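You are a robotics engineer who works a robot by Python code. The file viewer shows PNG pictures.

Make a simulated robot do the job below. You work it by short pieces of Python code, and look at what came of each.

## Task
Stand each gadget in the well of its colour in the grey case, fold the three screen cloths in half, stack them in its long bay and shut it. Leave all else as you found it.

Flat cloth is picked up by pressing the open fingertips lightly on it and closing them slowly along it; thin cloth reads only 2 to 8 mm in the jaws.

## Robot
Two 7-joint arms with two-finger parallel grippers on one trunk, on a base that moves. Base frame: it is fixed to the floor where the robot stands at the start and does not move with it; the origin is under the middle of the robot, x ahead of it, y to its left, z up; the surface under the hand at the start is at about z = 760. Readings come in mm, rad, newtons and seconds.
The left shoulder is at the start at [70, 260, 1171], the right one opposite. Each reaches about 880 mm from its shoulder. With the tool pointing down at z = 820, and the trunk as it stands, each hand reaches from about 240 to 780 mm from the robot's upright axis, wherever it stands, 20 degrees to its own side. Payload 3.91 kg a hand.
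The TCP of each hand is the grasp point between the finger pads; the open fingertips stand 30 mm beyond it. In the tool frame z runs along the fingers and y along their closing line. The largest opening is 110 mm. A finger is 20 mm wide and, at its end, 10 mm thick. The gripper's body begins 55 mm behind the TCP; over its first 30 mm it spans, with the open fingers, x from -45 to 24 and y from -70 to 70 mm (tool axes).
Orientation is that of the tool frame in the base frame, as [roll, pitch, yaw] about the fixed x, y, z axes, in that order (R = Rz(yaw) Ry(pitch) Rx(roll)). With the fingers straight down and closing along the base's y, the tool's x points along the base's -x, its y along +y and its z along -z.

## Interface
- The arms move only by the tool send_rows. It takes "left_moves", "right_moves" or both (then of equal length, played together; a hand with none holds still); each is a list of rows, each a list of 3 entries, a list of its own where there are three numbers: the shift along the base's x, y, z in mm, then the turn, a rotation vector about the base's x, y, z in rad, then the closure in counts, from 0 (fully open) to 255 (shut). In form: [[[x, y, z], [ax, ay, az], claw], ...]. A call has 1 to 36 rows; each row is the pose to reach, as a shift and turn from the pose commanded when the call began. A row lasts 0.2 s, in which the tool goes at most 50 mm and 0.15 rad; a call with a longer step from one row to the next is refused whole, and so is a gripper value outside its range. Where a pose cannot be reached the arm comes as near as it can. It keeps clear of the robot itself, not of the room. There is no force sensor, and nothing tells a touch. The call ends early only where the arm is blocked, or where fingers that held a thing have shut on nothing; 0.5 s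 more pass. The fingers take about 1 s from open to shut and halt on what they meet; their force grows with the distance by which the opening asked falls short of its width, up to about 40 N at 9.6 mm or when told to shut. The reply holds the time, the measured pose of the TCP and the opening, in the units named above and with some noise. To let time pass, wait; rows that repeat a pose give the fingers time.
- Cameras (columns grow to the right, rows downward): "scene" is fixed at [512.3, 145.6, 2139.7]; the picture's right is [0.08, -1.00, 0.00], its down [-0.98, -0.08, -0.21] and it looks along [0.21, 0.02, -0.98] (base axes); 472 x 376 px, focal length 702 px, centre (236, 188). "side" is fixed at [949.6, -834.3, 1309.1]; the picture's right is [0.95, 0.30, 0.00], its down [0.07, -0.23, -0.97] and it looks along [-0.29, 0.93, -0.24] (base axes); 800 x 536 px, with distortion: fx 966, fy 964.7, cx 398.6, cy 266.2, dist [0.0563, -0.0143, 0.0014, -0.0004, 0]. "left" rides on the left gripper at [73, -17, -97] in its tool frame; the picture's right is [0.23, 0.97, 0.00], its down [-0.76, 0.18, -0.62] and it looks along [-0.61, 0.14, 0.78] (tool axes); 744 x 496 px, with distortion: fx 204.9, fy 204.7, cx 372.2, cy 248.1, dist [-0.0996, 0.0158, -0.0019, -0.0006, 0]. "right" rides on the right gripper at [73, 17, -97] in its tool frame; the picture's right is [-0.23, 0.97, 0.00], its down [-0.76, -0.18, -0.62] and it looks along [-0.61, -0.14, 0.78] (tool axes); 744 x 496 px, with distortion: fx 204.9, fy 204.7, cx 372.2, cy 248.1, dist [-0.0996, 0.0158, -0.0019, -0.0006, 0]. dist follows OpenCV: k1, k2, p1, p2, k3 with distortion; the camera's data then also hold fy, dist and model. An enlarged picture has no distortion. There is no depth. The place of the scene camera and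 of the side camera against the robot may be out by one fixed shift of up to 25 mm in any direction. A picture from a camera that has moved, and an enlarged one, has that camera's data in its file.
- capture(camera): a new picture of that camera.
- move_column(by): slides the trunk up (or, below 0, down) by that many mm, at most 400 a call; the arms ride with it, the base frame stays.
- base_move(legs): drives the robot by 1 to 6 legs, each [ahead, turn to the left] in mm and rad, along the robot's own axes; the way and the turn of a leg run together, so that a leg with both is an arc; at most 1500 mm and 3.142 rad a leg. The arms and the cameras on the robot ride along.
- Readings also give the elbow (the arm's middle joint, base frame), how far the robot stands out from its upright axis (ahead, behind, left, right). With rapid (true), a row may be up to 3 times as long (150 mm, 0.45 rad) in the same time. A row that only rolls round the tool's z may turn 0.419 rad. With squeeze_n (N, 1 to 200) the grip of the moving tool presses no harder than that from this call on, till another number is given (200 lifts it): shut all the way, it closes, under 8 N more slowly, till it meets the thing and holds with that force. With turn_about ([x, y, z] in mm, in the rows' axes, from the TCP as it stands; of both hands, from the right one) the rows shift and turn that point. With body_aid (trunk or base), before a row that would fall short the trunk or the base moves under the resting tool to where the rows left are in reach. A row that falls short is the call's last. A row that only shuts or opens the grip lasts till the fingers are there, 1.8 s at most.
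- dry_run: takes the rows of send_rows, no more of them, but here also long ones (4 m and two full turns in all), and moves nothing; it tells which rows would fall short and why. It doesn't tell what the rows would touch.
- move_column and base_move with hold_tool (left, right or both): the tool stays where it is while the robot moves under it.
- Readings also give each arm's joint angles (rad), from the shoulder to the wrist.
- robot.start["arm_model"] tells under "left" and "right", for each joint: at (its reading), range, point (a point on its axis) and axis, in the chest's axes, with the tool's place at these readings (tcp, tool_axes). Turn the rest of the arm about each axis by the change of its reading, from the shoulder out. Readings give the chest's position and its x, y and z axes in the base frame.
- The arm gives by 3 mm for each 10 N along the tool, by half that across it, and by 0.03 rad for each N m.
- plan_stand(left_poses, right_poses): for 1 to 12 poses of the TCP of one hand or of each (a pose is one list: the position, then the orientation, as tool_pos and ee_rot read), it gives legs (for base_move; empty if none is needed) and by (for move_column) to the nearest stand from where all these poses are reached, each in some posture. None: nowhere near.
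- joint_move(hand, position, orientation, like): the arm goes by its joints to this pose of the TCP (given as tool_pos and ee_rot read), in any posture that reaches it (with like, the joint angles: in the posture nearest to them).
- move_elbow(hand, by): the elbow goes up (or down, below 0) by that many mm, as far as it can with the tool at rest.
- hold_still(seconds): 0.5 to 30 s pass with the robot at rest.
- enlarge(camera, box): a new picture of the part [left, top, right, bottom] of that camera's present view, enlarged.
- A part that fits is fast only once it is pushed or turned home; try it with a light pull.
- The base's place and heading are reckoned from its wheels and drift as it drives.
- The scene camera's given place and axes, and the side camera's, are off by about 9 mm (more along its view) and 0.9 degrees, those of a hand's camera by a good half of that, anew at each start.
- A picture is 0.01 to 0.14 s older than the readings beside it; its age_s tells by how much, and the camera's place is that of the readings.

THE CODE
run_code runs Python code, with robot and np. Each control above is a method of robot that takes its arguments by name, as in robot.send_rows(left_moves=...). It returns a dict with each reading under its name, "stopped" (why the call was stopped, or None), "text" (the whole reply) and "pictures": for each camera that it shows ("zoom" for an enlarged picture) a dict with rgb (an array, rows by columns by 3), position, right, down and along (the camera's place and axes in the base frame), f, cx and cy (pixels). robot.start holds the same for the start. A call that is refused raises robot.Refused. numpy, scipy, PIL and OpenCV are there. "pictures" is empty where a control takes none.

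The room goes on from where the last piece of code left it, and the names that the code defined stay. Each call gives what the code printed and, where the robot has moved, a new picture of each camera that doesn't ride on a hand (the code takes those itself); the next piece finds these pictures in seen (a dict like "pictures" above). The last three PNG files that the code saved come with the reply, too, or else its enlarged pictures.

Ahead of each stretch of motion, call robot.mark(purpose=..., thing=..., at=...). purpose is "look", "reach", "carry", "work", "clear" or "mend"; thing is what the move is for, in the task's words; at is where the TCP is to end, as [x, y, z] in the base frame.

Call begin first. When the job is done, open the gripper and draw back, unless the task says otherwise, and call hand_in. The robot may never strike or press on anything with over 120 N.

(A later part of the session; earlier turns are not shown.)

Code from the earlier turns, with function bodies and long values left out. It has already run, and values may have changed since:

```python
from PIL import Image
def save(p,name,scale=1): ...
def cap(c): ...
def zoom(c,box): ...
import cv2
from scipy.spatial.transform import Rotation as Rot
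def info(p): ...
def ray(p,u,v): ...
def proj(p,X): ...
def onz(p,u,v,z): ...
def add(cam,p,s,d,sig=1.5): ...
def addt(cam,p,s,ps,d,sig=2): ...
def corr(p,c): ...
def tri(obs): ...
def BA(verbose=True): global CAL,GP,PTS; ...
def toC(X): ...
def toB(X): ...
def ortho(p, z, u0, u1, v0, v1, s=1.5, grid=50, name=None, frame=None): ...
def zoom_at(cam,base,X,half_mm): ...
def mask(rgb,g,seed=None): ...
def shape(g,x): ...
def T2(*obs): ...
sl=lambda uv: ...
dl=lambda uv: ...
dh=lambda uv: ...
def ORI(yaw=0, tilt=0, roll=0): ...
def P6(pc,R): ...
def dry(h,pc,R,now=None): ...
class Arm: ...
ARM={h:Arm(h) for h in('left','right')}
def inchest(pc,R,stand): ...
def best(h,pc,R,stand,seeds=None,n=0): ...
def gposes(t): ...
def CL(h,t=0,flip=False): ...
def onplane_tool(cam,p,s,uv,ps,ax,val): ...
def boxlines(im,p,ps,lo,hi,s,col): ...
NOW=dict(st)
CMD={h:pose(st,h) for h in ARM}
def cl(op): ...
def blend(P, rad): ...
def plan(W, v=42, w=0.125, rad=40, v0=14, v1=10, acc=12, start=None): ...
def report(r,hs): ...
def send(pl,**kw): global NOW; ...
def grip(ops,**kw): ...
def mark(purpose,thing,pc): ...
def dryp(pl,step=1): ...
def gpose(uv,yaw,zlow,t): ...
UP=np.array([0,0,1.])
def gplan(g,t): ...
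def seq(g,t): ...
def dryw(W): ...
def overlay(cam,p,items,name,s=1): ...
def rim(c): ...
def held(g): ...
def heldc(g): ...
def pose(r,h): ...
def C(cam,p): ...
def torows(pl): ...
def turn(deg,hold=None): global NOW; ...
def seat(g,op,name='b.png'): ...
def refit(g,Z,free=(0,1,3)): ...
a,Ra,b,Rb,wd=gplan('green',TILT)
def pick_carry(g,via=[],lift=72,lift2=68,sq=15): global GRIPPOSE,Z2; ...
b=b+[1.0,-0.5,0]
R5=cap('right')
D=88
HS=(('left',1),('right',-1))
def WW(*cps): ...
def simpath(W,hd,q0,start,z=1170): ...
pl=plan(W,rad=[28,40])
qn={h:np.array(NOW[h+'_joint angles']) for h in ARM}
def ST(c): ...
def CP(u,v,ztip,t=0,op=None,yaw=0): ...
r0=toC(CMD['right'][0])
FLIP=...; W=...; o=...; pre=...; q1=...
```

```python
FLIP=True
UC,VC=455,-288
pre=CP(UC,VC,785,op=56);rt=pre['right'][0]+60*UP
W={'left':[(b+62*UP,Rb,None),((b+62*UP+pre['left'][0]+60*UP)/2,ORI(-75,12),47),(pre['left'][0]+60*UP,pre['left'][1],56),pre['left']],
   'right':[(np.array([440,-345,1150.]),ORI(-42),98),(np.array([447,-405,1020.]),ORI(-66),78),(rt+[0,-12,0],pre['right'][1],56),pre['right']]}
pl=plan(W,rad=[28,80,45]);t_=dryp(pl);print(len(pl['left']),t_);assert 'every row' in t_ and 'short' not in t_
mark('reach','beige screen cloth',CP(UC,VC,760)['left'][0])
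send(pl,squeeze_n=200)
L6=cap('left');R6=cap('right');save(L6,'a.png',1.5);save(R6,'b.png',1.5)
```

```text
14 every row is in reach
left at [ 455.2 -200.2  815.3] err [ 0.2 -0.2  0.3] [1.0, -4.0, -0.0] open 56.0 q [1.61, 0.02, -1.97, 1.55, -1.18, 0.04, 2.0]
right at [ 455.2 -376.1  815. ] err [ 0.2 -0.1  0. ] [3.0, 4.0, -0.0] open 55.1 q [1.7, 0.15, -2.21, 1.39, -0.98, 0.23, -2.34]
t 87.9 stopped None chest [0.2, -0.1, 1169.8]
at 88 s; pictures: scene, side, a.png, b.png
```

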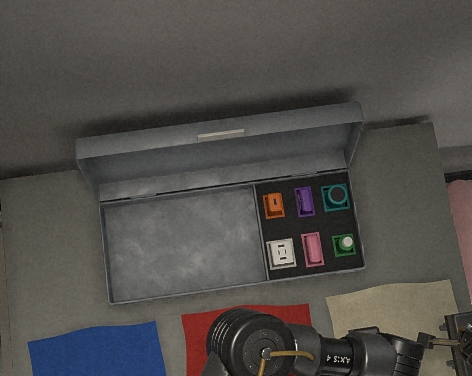

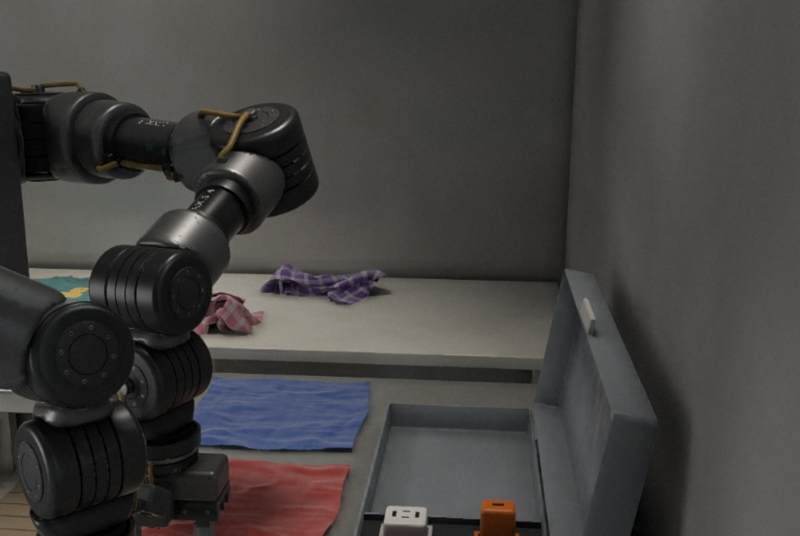

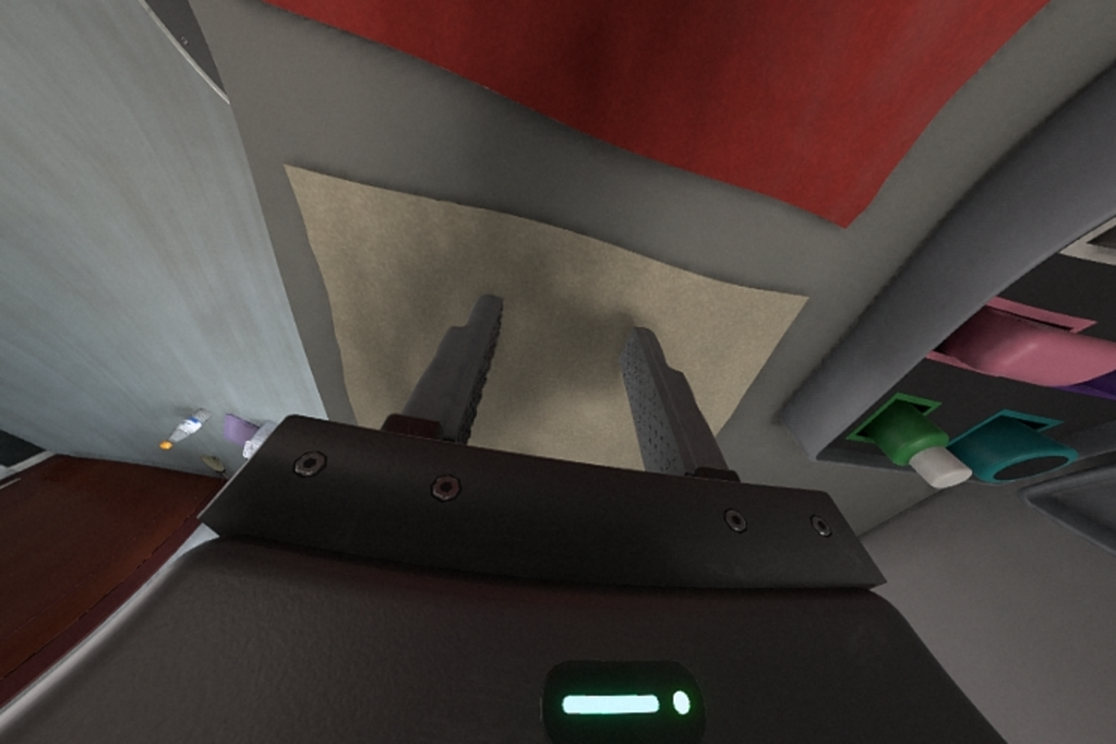

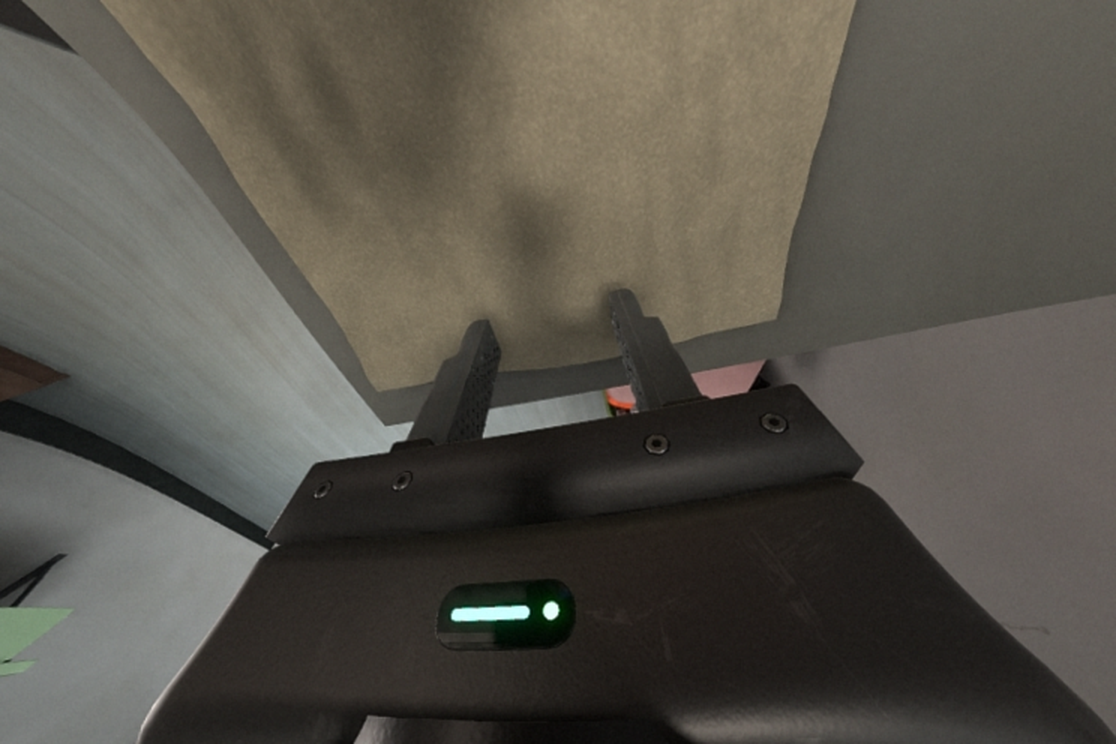

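```python
print('table corner',T2(('right',R6,1.5,(384,426)),('right',R5,1.5,(435,192))))
print('nr',T2(('right',R6,1.5,(376,391)),('right',R5,1.5,(456,188))))
print('fr',T2(('right',R6,1.5,(777,319)),('right',R5,1.5,(557,299))))
print('nl',T2(('left',L6,1.5,(284,164)),('right',R5,1.5,(578,61))))
print('fl',T2(('left',L6,1.5,(809,297)),('right',R5,1.5,(669,211))))
im=[ortho(C(c,p),762,290,620,-450,-120,2.2,grid=25) for c,p in(('left',L6),('right',R6))];Image.fromarray(np.hstack(im)).save('a.png')
UC=454
send(plan(WW(CP(UC,VC,759.0)),v=12,v0=10,v1=3))
```

```text
table corner (array([ 305.8, -441.1,  760.3]), [np.float64(3.0), np.float64(1.4)])
nr (array([ 324.6, -408.4,  763.4]), [np.float64(1.3), np.float64(0.6)])
fr (array([ 574.5, -410.1,  768.4]), [np.float64(0.8), np.float64(0.2)])
nl (array([ 327.5, -160.4,  762.4]), [np.float64(1.2), np.float64(0.4)])
fl (array([ 577. , -163.2,  762.4]), [np.float64(1.7), np.float64(0.5)])
left at [ 454.3 -200.1  791.2] err [ 0.3 -0.1  2.2] [-1.0, -4.0, -0.0] open 56.0 q [1.56, 0.01, -1.99, 1.51, -1.15, 0.01, 1.97]
right at [ 454.4 -376.1  791.6] err [ 0.4 -0.1  2.6] [3.0, -1.0, -0.0] open 55.1 q [1.65, 0.14, -2.22, 1.36, -0.95, 0.2, -2.35]
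t 89.0 stopped None chest [-0.4, 0.3, 1170.0]
at 89 s; pictures: scene, side, a.png
```

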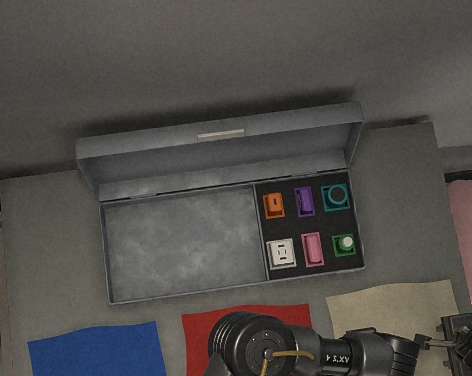

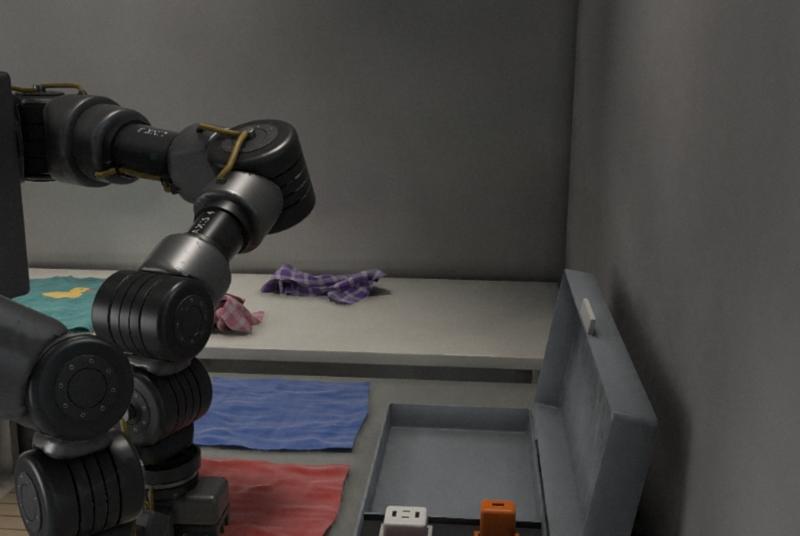

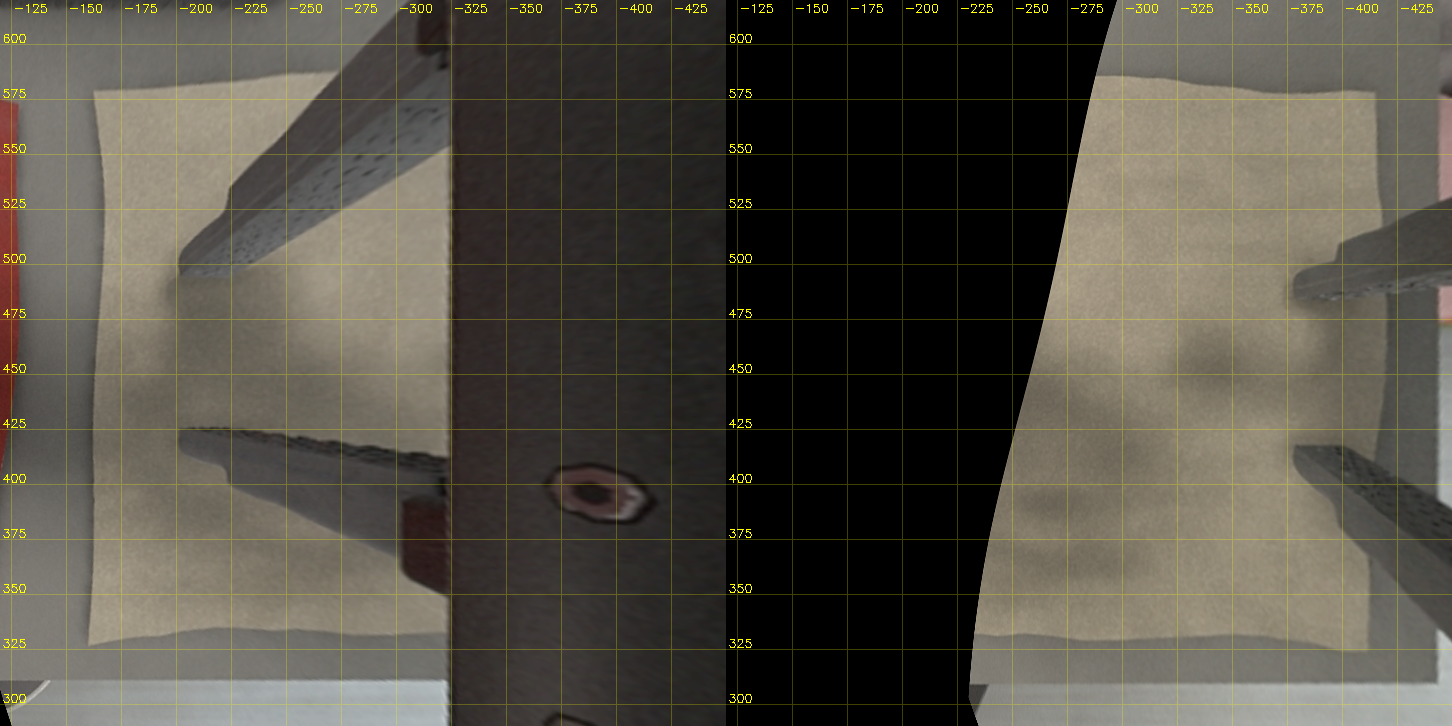

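```python
def pinch(op0=56):
    ops=list(np.linspace(op0,0,10)[1:])+[0,0]
    return send({h:[(*CMD[h],cl(o)) for o in ops] for h in ARM})
mark('work','fold beige screen cloth',CP(UC,VC,759)['left'][0])
pinch()
L7=cap('left');R7=cap('right');save(L7,'a.png',1.5);save(R7,'b.png',1.5)
```

```text
left at [ 453.8 -200.4  791.3] err [-0.2 -0.4  2.3] [-0.0, 2.0, -4.0] open 2.5 q [1.56, 0.01, -1.99, 1.51, -1.15, 0.01, 1.97]
right at [ 454.  -375.5  791.6] err [0.  0.5 2.6] [1.0, -5.0, -0.0] open 2.7 q [1.65, 0.14, -2.22, 1.37, -0.95, 0.2, -2.35]
t 93.2 stopped None chest [-0.9, 0.5, 1169.8]
at 93 s; pictures: scene, side, a.png, b.png
```

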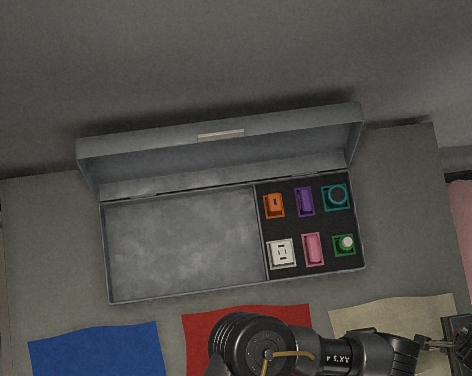

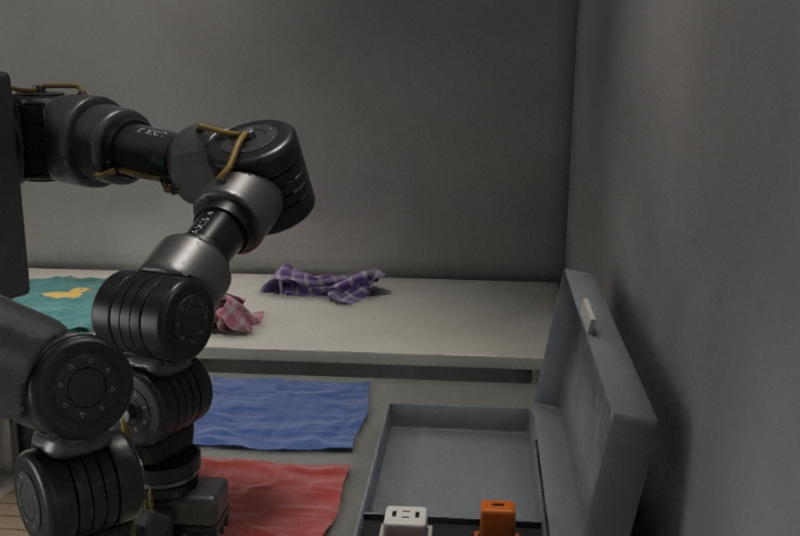

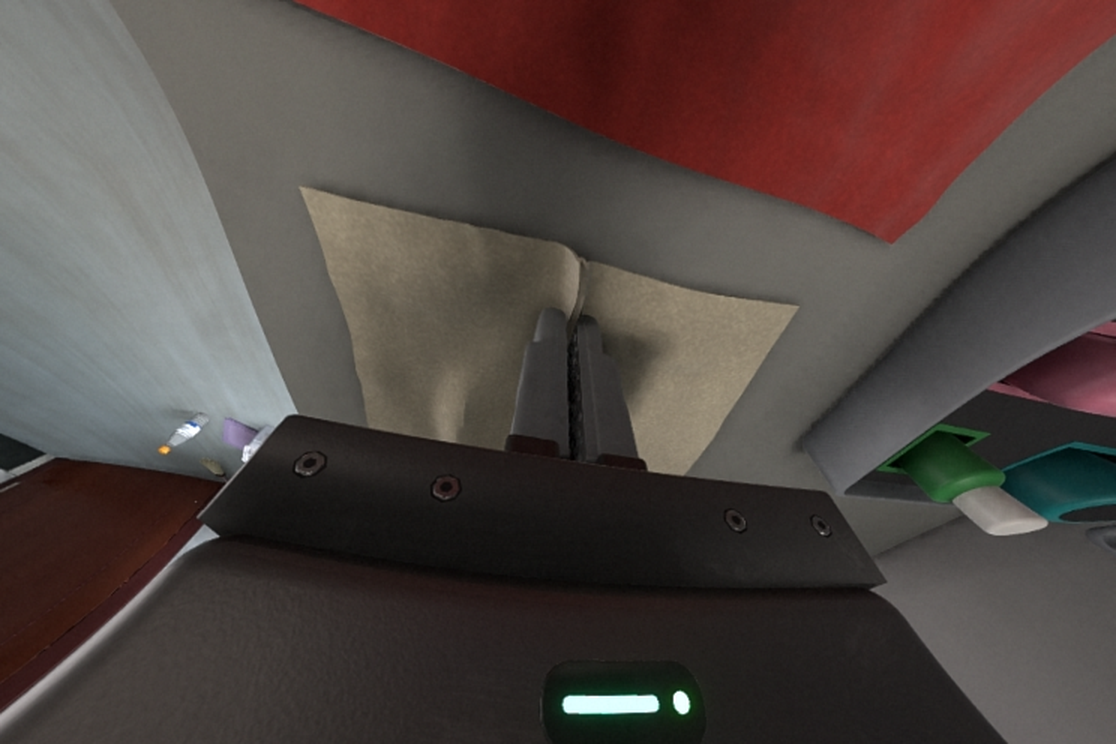

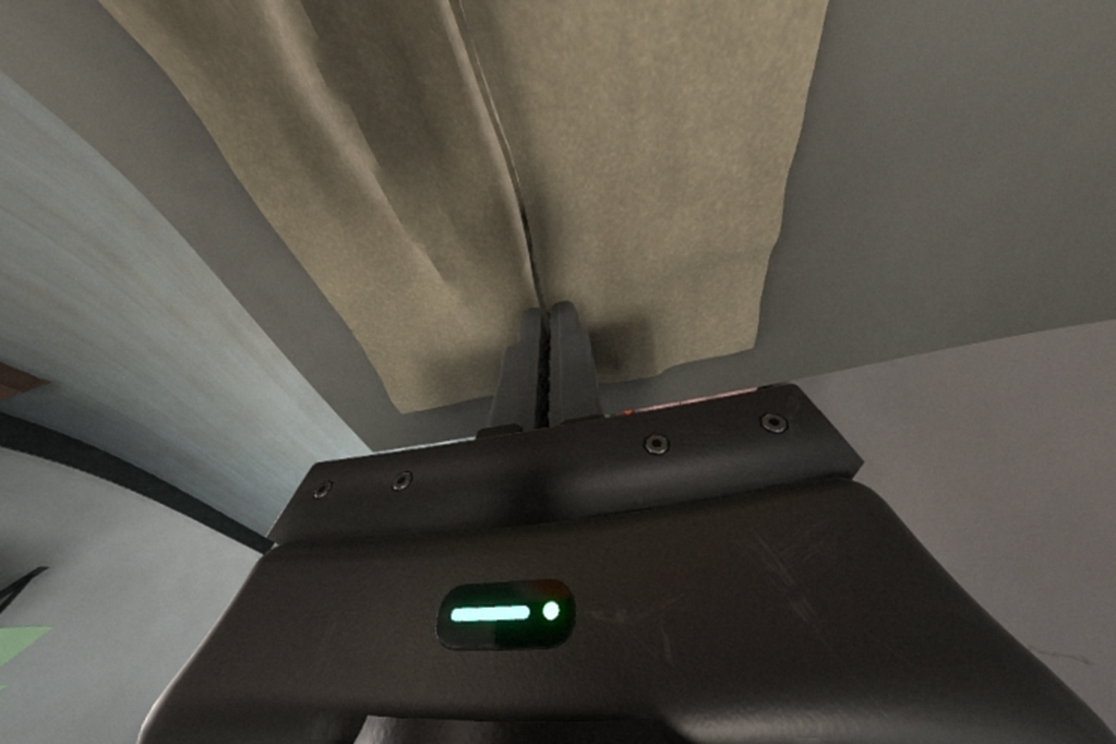

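```python
im=[ortho(C(c,p),762,290,620,-450,-120,2.2,grid=25) for c,p in(('left',L7),('right',R7))];Image.fromarray(np.hstack(im)).save('a.png')
def bright(p,name,s=1,g=.7):
    Image.fromarray(np.clip(255*(cv2.resize(p['rgb'],None,fx=s,fy=s,interpolation=cv2.INTER_CUBIC)/255.)**g,0,255).astype(np.uint8)).save(name)
bright(zoom('left',[330,145,440,240]),'b.png',1.5);bright(zoom('right',[290,100,430,240]),'c.png',1.5)
```

```text
at 93 s; pictures: a.png, b.png, c.png
```

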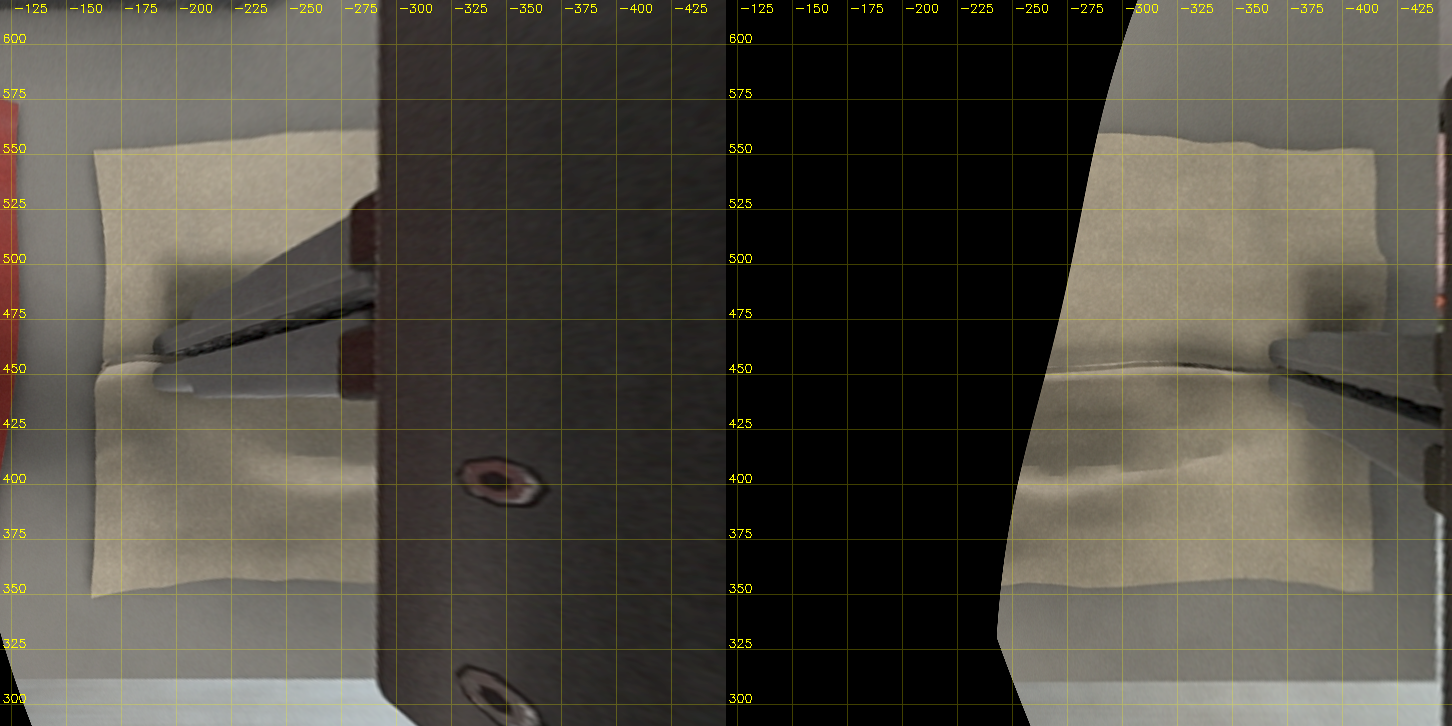

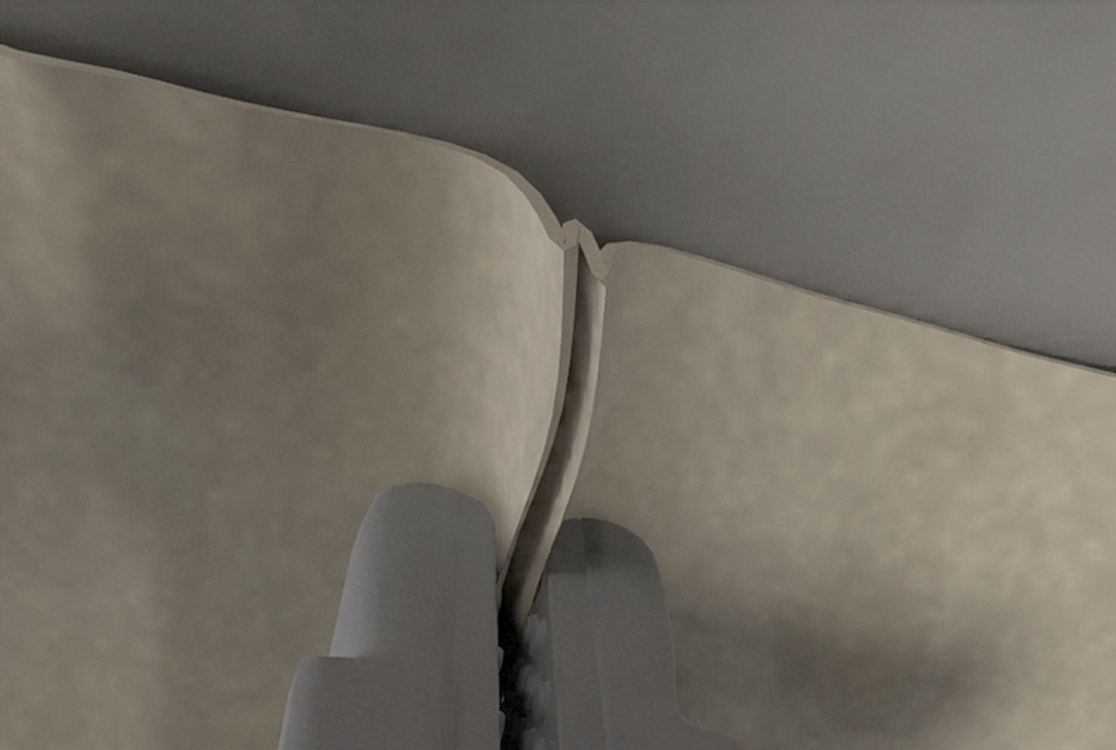

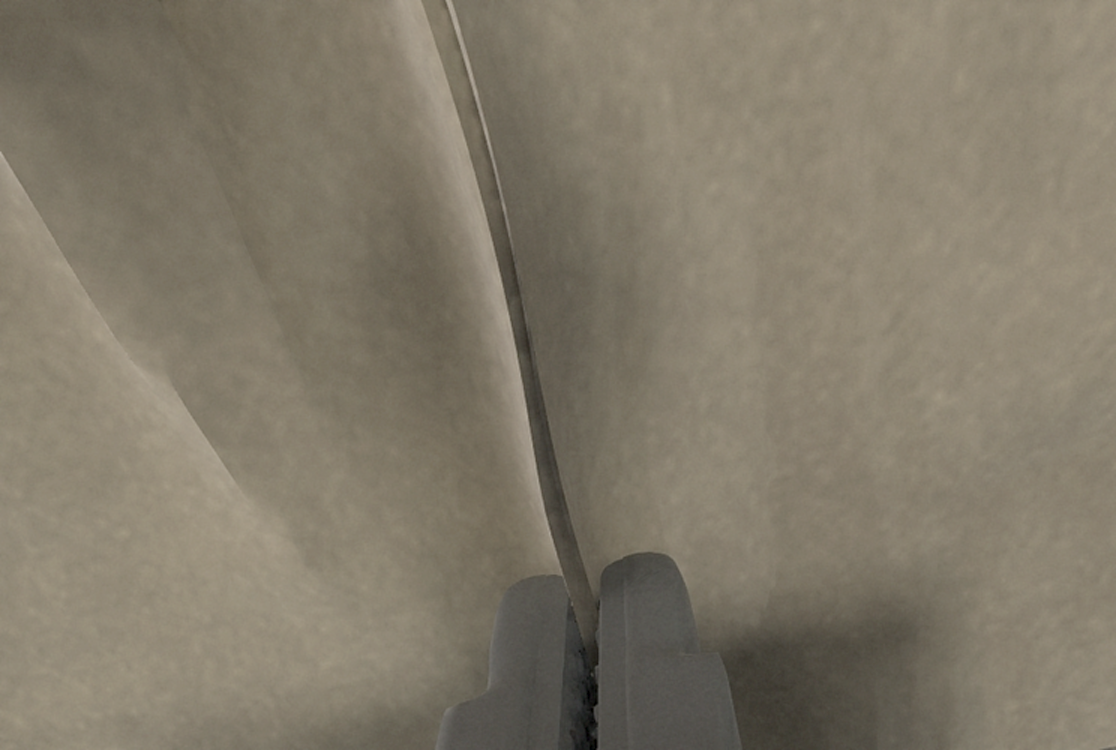

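```python
mark('mend','beige screen cloth',CP(UC,VC,759)['left'][0])
send({h:[(*CMD[h],cl(o)) for o in (12,21,30,39,48,56)] for h in ARM})
hi=CP(UC,VC,771);lo=CP(UC,VC,759.3)
def rowsof(*items): return {h:[(toB(c[h][0]),c[h][1],cl(o)) for c,o in items] for h in ARM}
send(rowsof((CP(UC,VC,766),56),(hi,56),(hi,42),(hi,30),(hi,30),(CP(UC,VC,768),30),(CP(UC,VC,763),30),(lo,30)))
L7=cap('left');R7=cap('right')
im=[ortho(C(c,p),762,290,620,-450,-120,2.2,grid=25) for c,p in(('left',L7),('right',R7))];Image.fromarray(np.hstack(im)).save('a.png')
bright(zoom('left',[310,130,460,240]),'b.png',1.2)
```

```text
left at [ 453.7 -200.5  791.3] err [-0.3 -0.5  2.3] [3.0, -3.0, 2.0] open 55.4 q [1.56, 0.01, -1.99, 1.51, -1.16, 0.01, 1.98]
right at [ 453.4 -375.7  791.6] err [-0.6  0.3  2.6] [0.0, -2.0, -2.0] open 55.6 q [1.65, 0.14, -2.22, 1.36, -0.96, 0.2, -2.35]
t 96.4 stopped None chest [-1.0, 0.3, 1169.8]
left at [ 453.8 -200.1  791.3] err [-0.2 -0.1  2. ] [2.0, -1.0, 2.0] open 30.2 q [1.55, 0.01, -1.98, 1.51, -1.16, 0.01, 1.97]
right at [ 454.  -376.3  791.6] err [ 0.  -0.3  2.3] [0.0, -2.0, -2.0] open 30.1 q [1.65, 0.14, -2.22, 1.36, -0.96, 0.2, -2.35]
t 99.6 stopped None chest [-0.7, 0.2, 1169.8]
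at 100 s; pictures: scene, side, a.png, b.png
```

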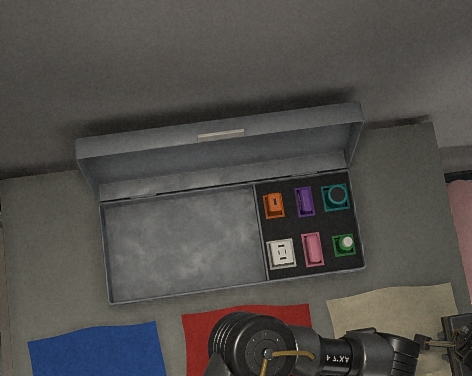

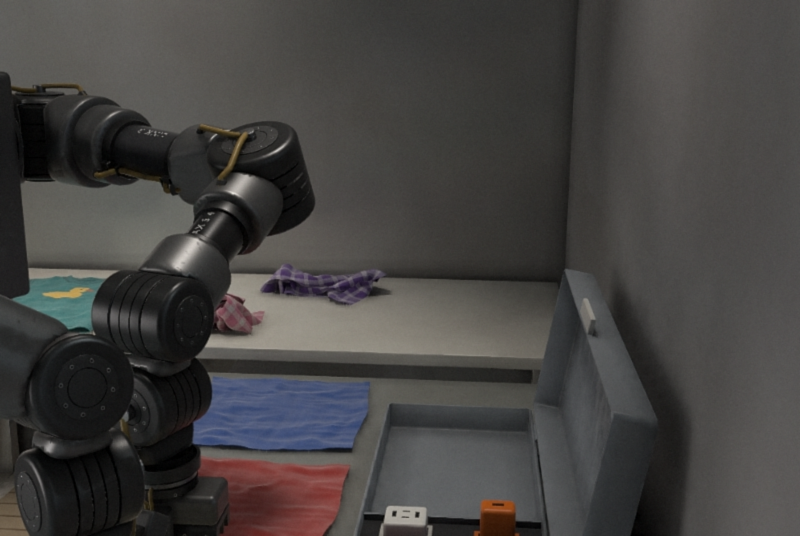

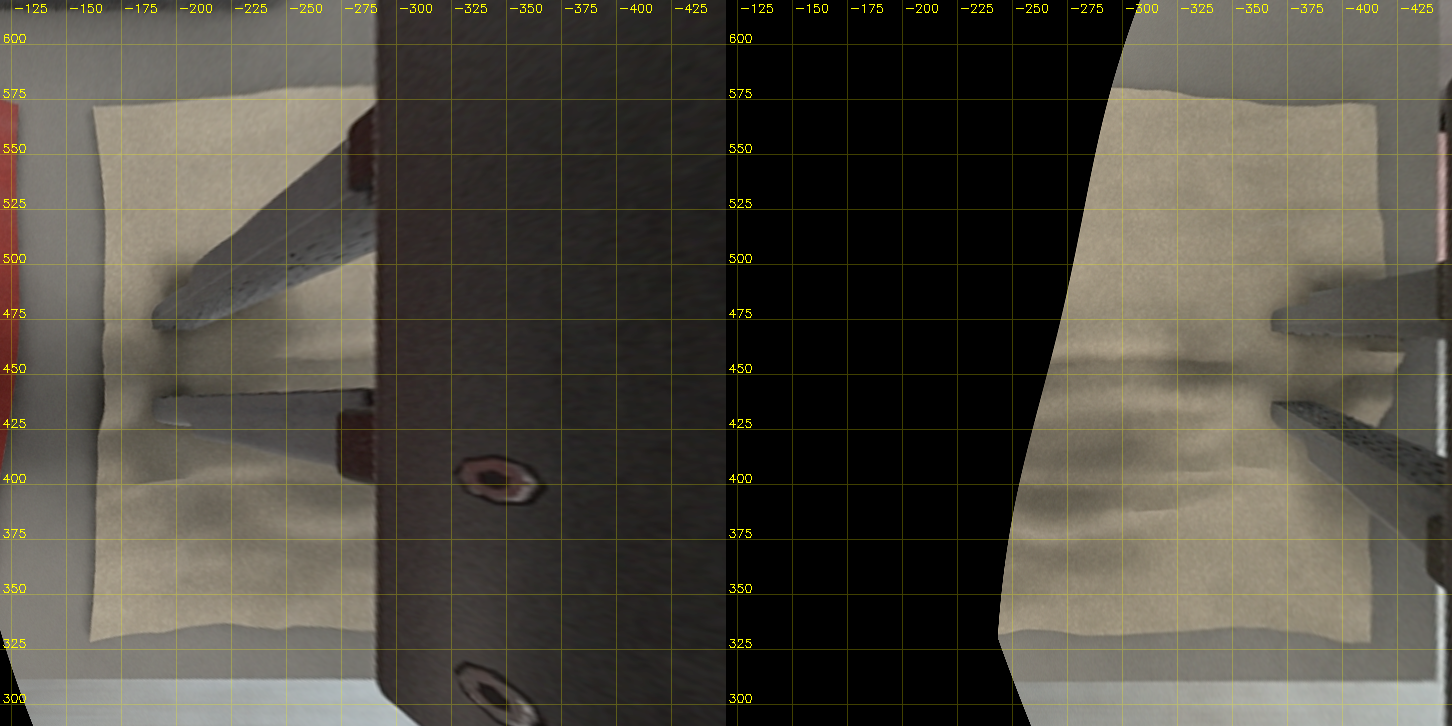

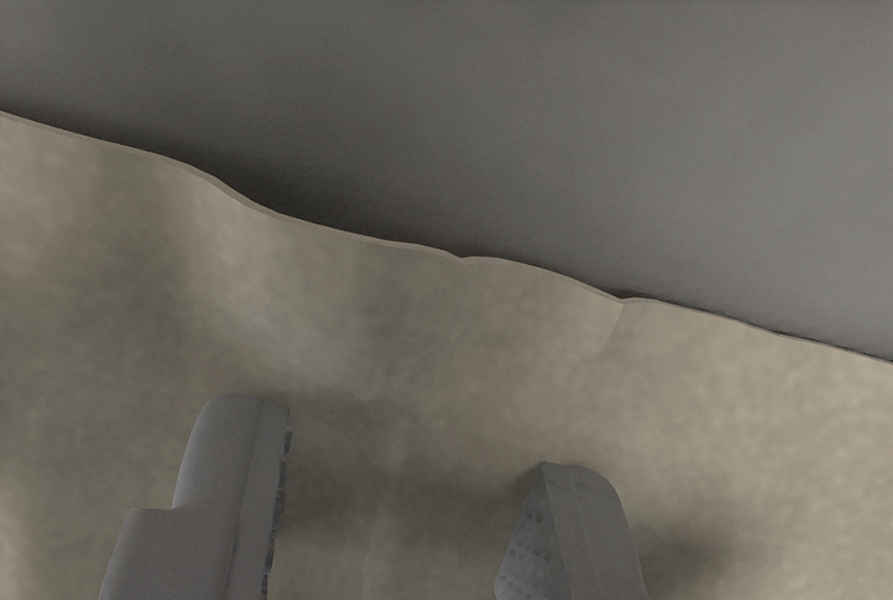

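```python
def pinch(op0=30):
    ops=list(np.linspace(op0,0,7)[1:])+[0]
    return send({h:[(*CMD[h],cl(o)) for o in ops] for h in ARM})
mark('work','fold beige screen cloth',CP(UC,VC,759)['left'][0])
pinch()
def pinchview(vc):
    L7=cap('left');R7=cap('right')
    im=[ortho(C(c,p),762,290,620,vc-165,vc+165,2.2,grid=25) for c,p in(('left',L7),('right',R7))];Image.fromarray(np.hstack(im)).save('a.png')
    bright(zoom('left',[330,145,440,240]),'b.png',1.2);bright(zoom('right',[290,100,430,240]),'c.png',1.2)
pinchview(VC)
```

```text
left at [ 453.9 -200.5  791.3] err [-0.1 -0.5  2. ] [-5.0, 0.0, 2.0] open 2.2 q [1.56, 0.01, -2.0, 1.52, -1.14, 0.02, 1.98]
right at [ 454.4 -375.2  791.7] err [0.4 0.8 2.4] [-1.0, -6.0, -0.0] open 2.2 q [1.65, 0.14, -2.22, 1.37, -0.96, 0.2, -2.35]
t 102.7 stopped None chest [-0.6, 0.1, 1169.6]
at 103 s; pictures: scene, side, a.png, b.png, c.png
```

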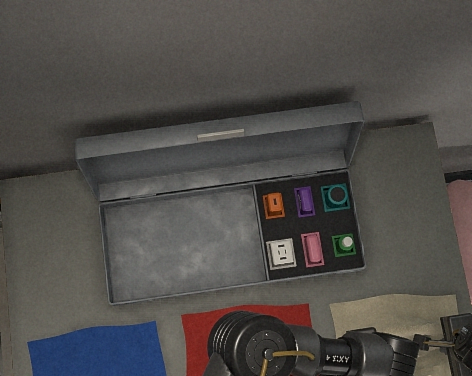

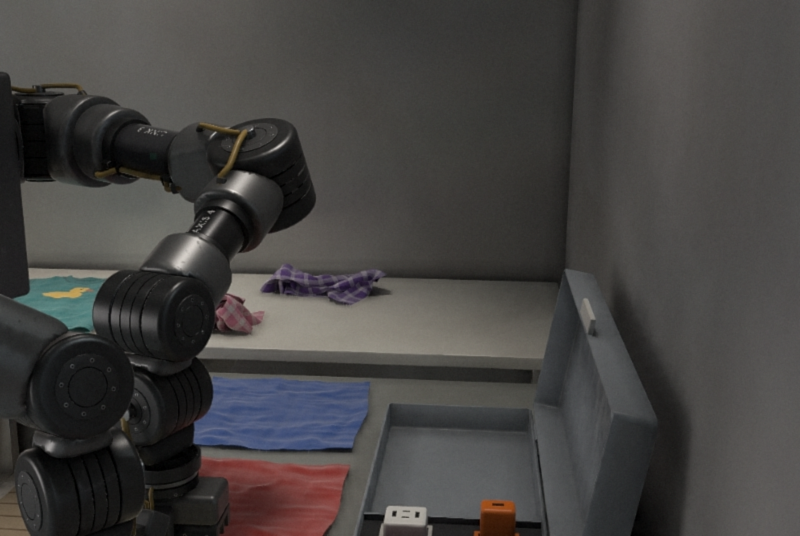

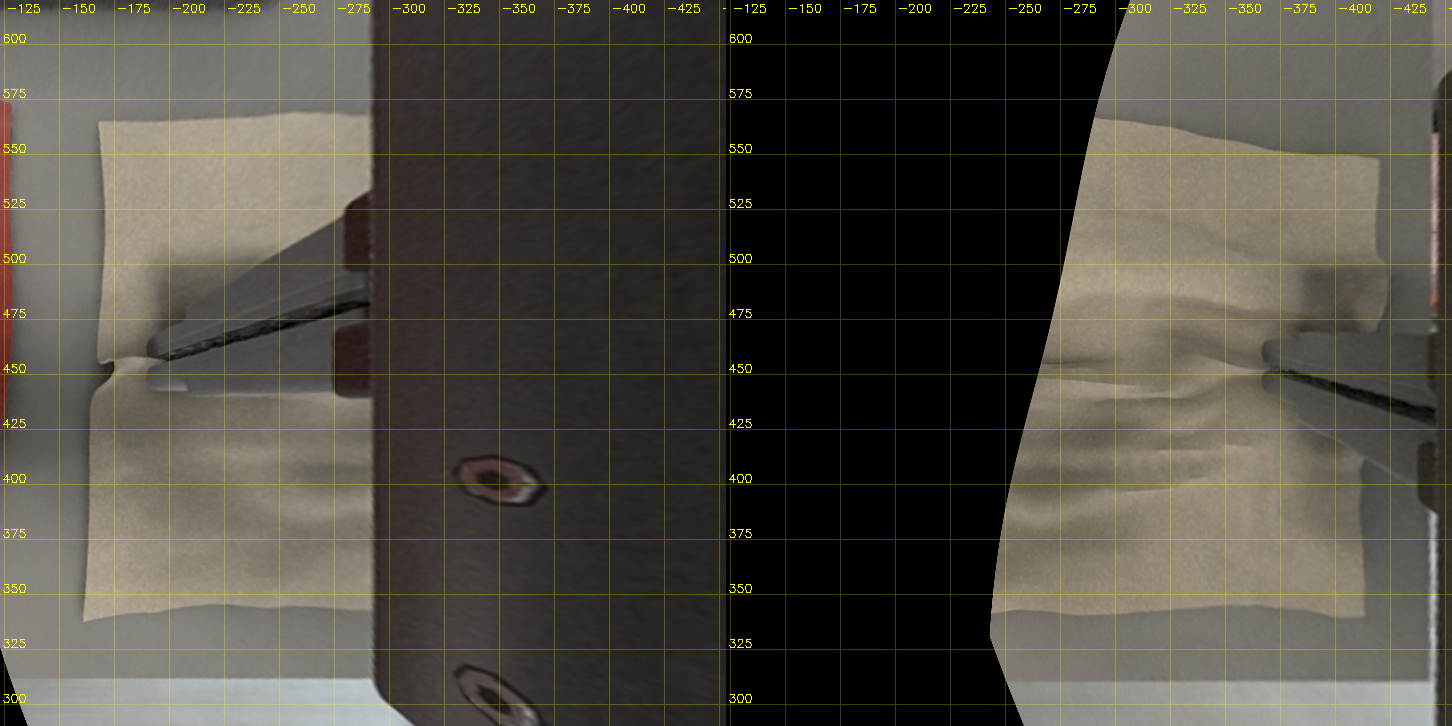

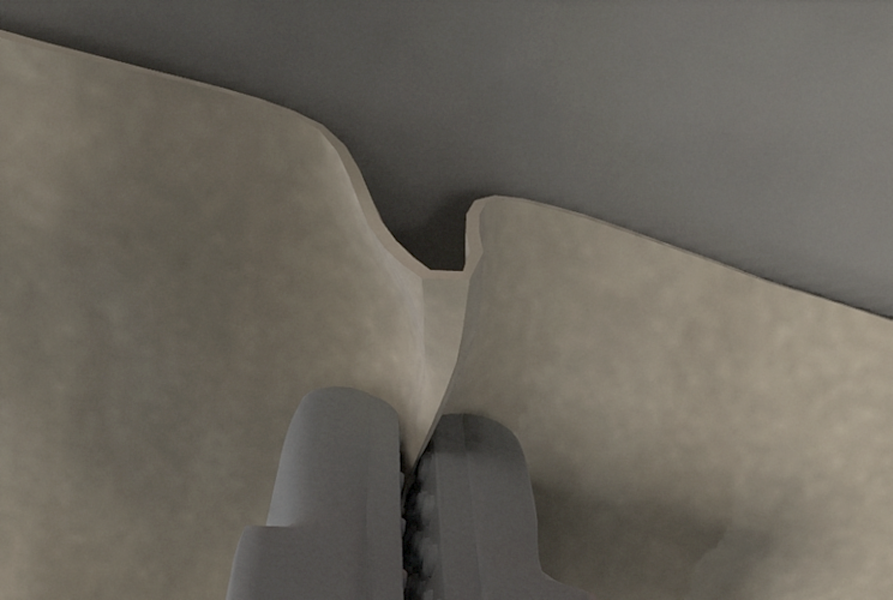

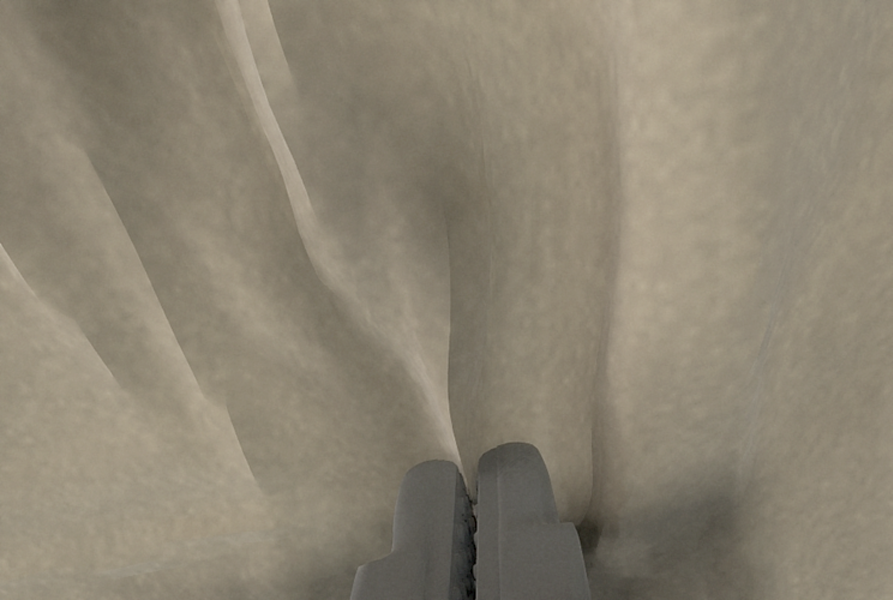

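```python
mark('work','fold beige screen cloth',CP(UC,VC,925)['left'][0])
send(plan(WW(CP(UC,VC,925)),v=24,v0=8,v1=8,acc=6))
L8=cap('left');R8=cap('right');bright(L8,'a.png',1.5);bright(R8,'b.png',1.5)
```

```text
left at [ 454.3 -200.9  955.6] err [ 0.3 -0.9  0.6] [-4.0, 3.0, -0.0] open 2.2 q [1.93, 0.04, -1.93, 1.68, -1.18, 0.32, 2.11]
right at [ 453.9 -376.2  955.1] err [-0.1 -0.2  0.1] [1.0, -4.0, -2.0] open 2.2 q [1.95, 0.19, -2.11, 1.51, -1.13, 0.4, -2.31]
t 105.2 stopped None chest [0.3, -0.2, 1169.6]
at 105 s; pictures: scene, side, a.png, b.png
```

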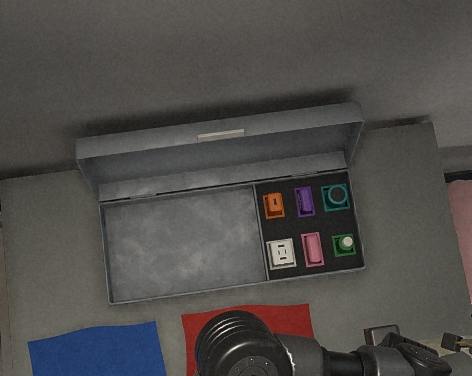

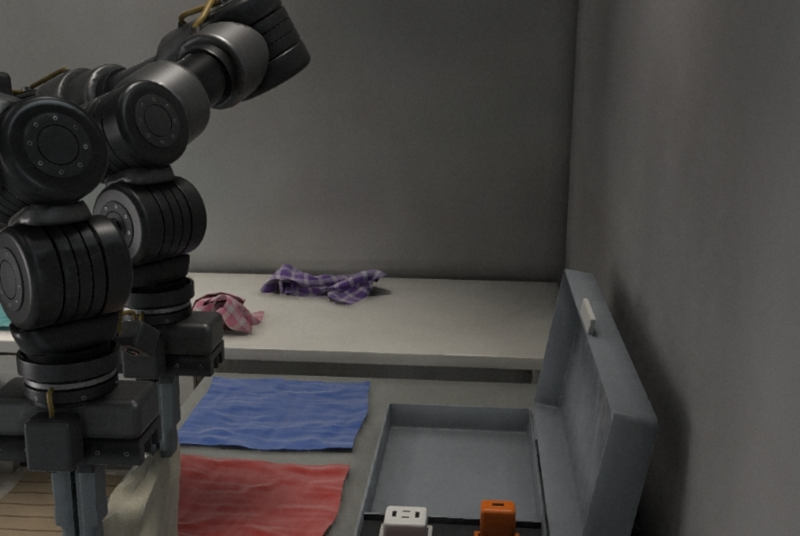

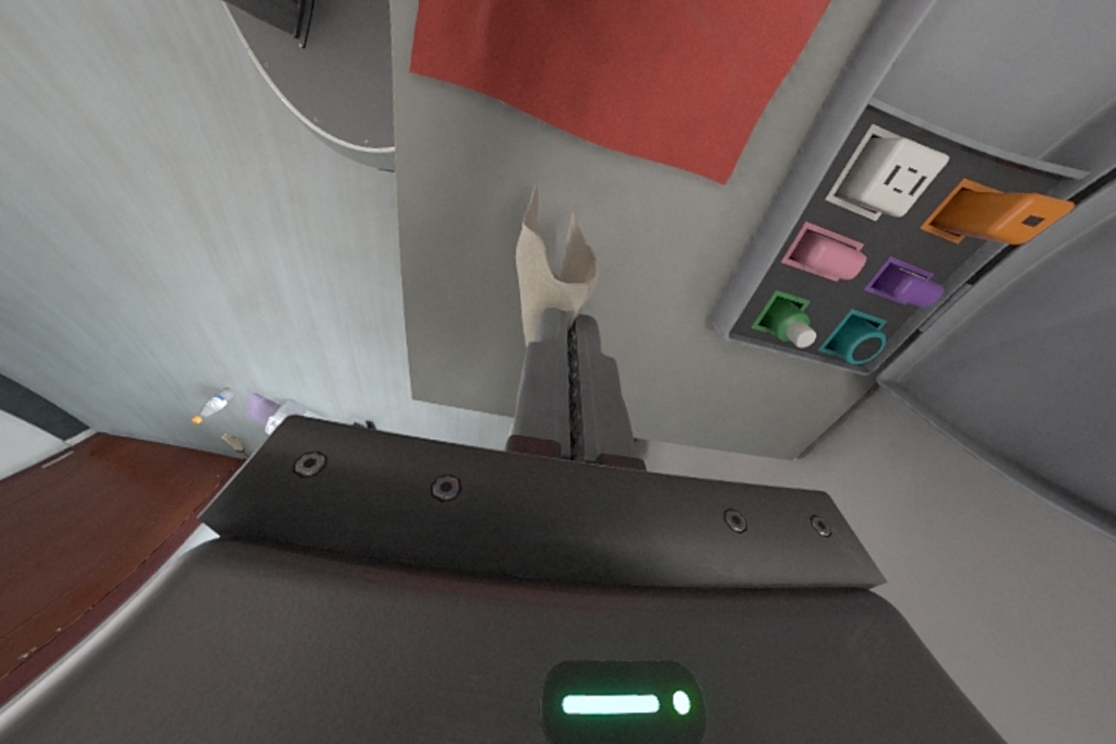

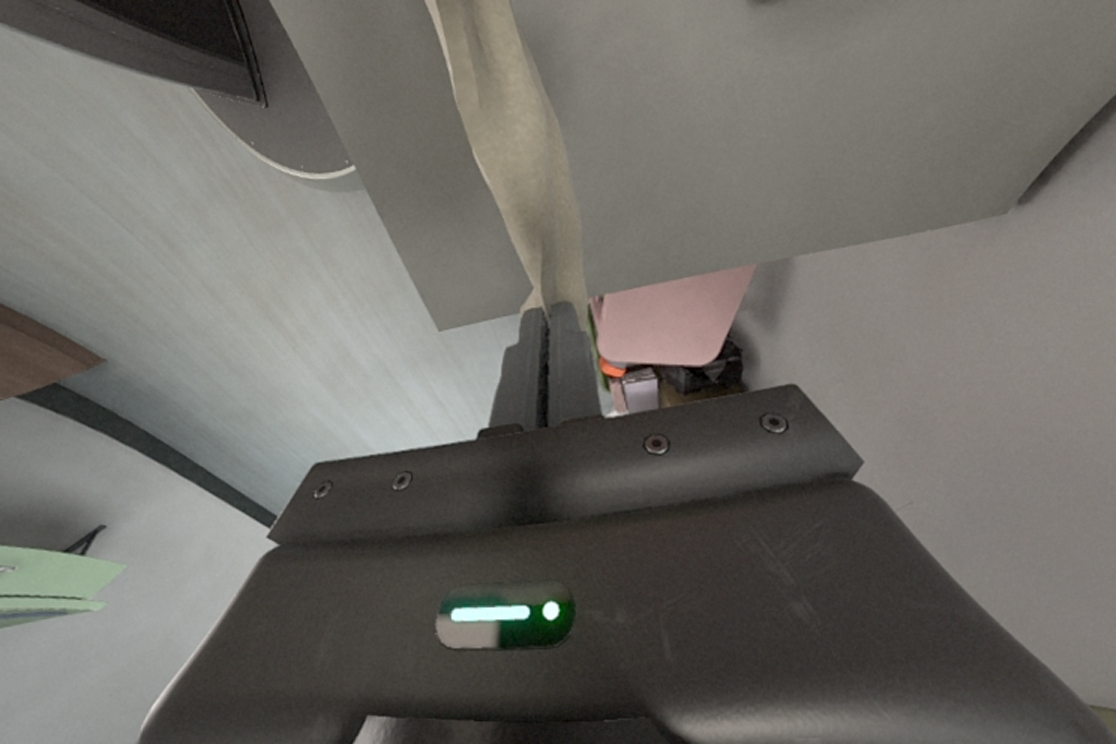

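```python
mark('carry','beige screen cloth',CP(690,96,780,35)['left'][0])
turn(39)
print(dryw(WW(CP(765,96,930,25),CP(775,96,880,25),CP(675,96,778,35),CP(640,96,850,35),CP(455,0,800),CP(455,0,760))))
bright(cap('left'),'a.png',1.5);bright(zoom('side',[120,300,420,536]),'b.png',1.5)
```

```text
time_s: 107.9
left_tool_pos: [440.8, 227.5, 954.8]
left_ee_rot: [-3.142, 0.002, 2.461]
left_opening: 2.0
left_joint angles: [1.929, 0.044, -1.934, 1.686, -1.185, 0.314, 2.108]
left_elbow: [291.0, 401.0, 1292.0]
right_tool_pos: [577.3, 117.3, 954.7]
right_ee_rot: [3.14, -0.004, 2.458]
right_opening: 2.0
right_joint angles: [1.951, 0.195, -2.107, 1.51, -1.131, 0.4, -2.304]
right_elbow: [514.0, -107.0, 1295.0]
trunk travel left (down, up): [-680.0, 260.0]
robot x, y, heading: [-0.3, -0.4, 0.418]
stands out: [640.0, 280.0, 330.0, 380.0]
chest position: [0.0, 0.7, 1169.6]
chest axes: [[0.9128, 0.4083, -0.0002], [-0.4083, 0.9128, -0.0006], [0.0, 0.0006, 1.0]]
left at [479.6 126.6 954.8] err [ 25.6 326.6  -0.2] [-2.0, -1.0, 672.0] open 2.0 q [1.93, 0.04, -1.93, 1.69, -1.18, 0.31, 2.11]
right at [589.  -10.6 954.7] err [135.  365.4  -0.3] [4.0, 1.0, 669.0] open 2.0 q [1.95, 0.2, -2.11, 1.51, -1.13, 0.4, -2.3]
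t 107.9 stopped None chest [0.0, 0.7, 1169.6]
left hand would fall short: row 2 (row 2: joint 3 at its end (1 is at the shoulder); short by 9.0 mm and 0.0 rad; another posture of the arm reaches the last pose; with body_aid the robot looks for a place from which the rows are in reach)
at 108 s; pictures: scene, side, a.png, b.png
```

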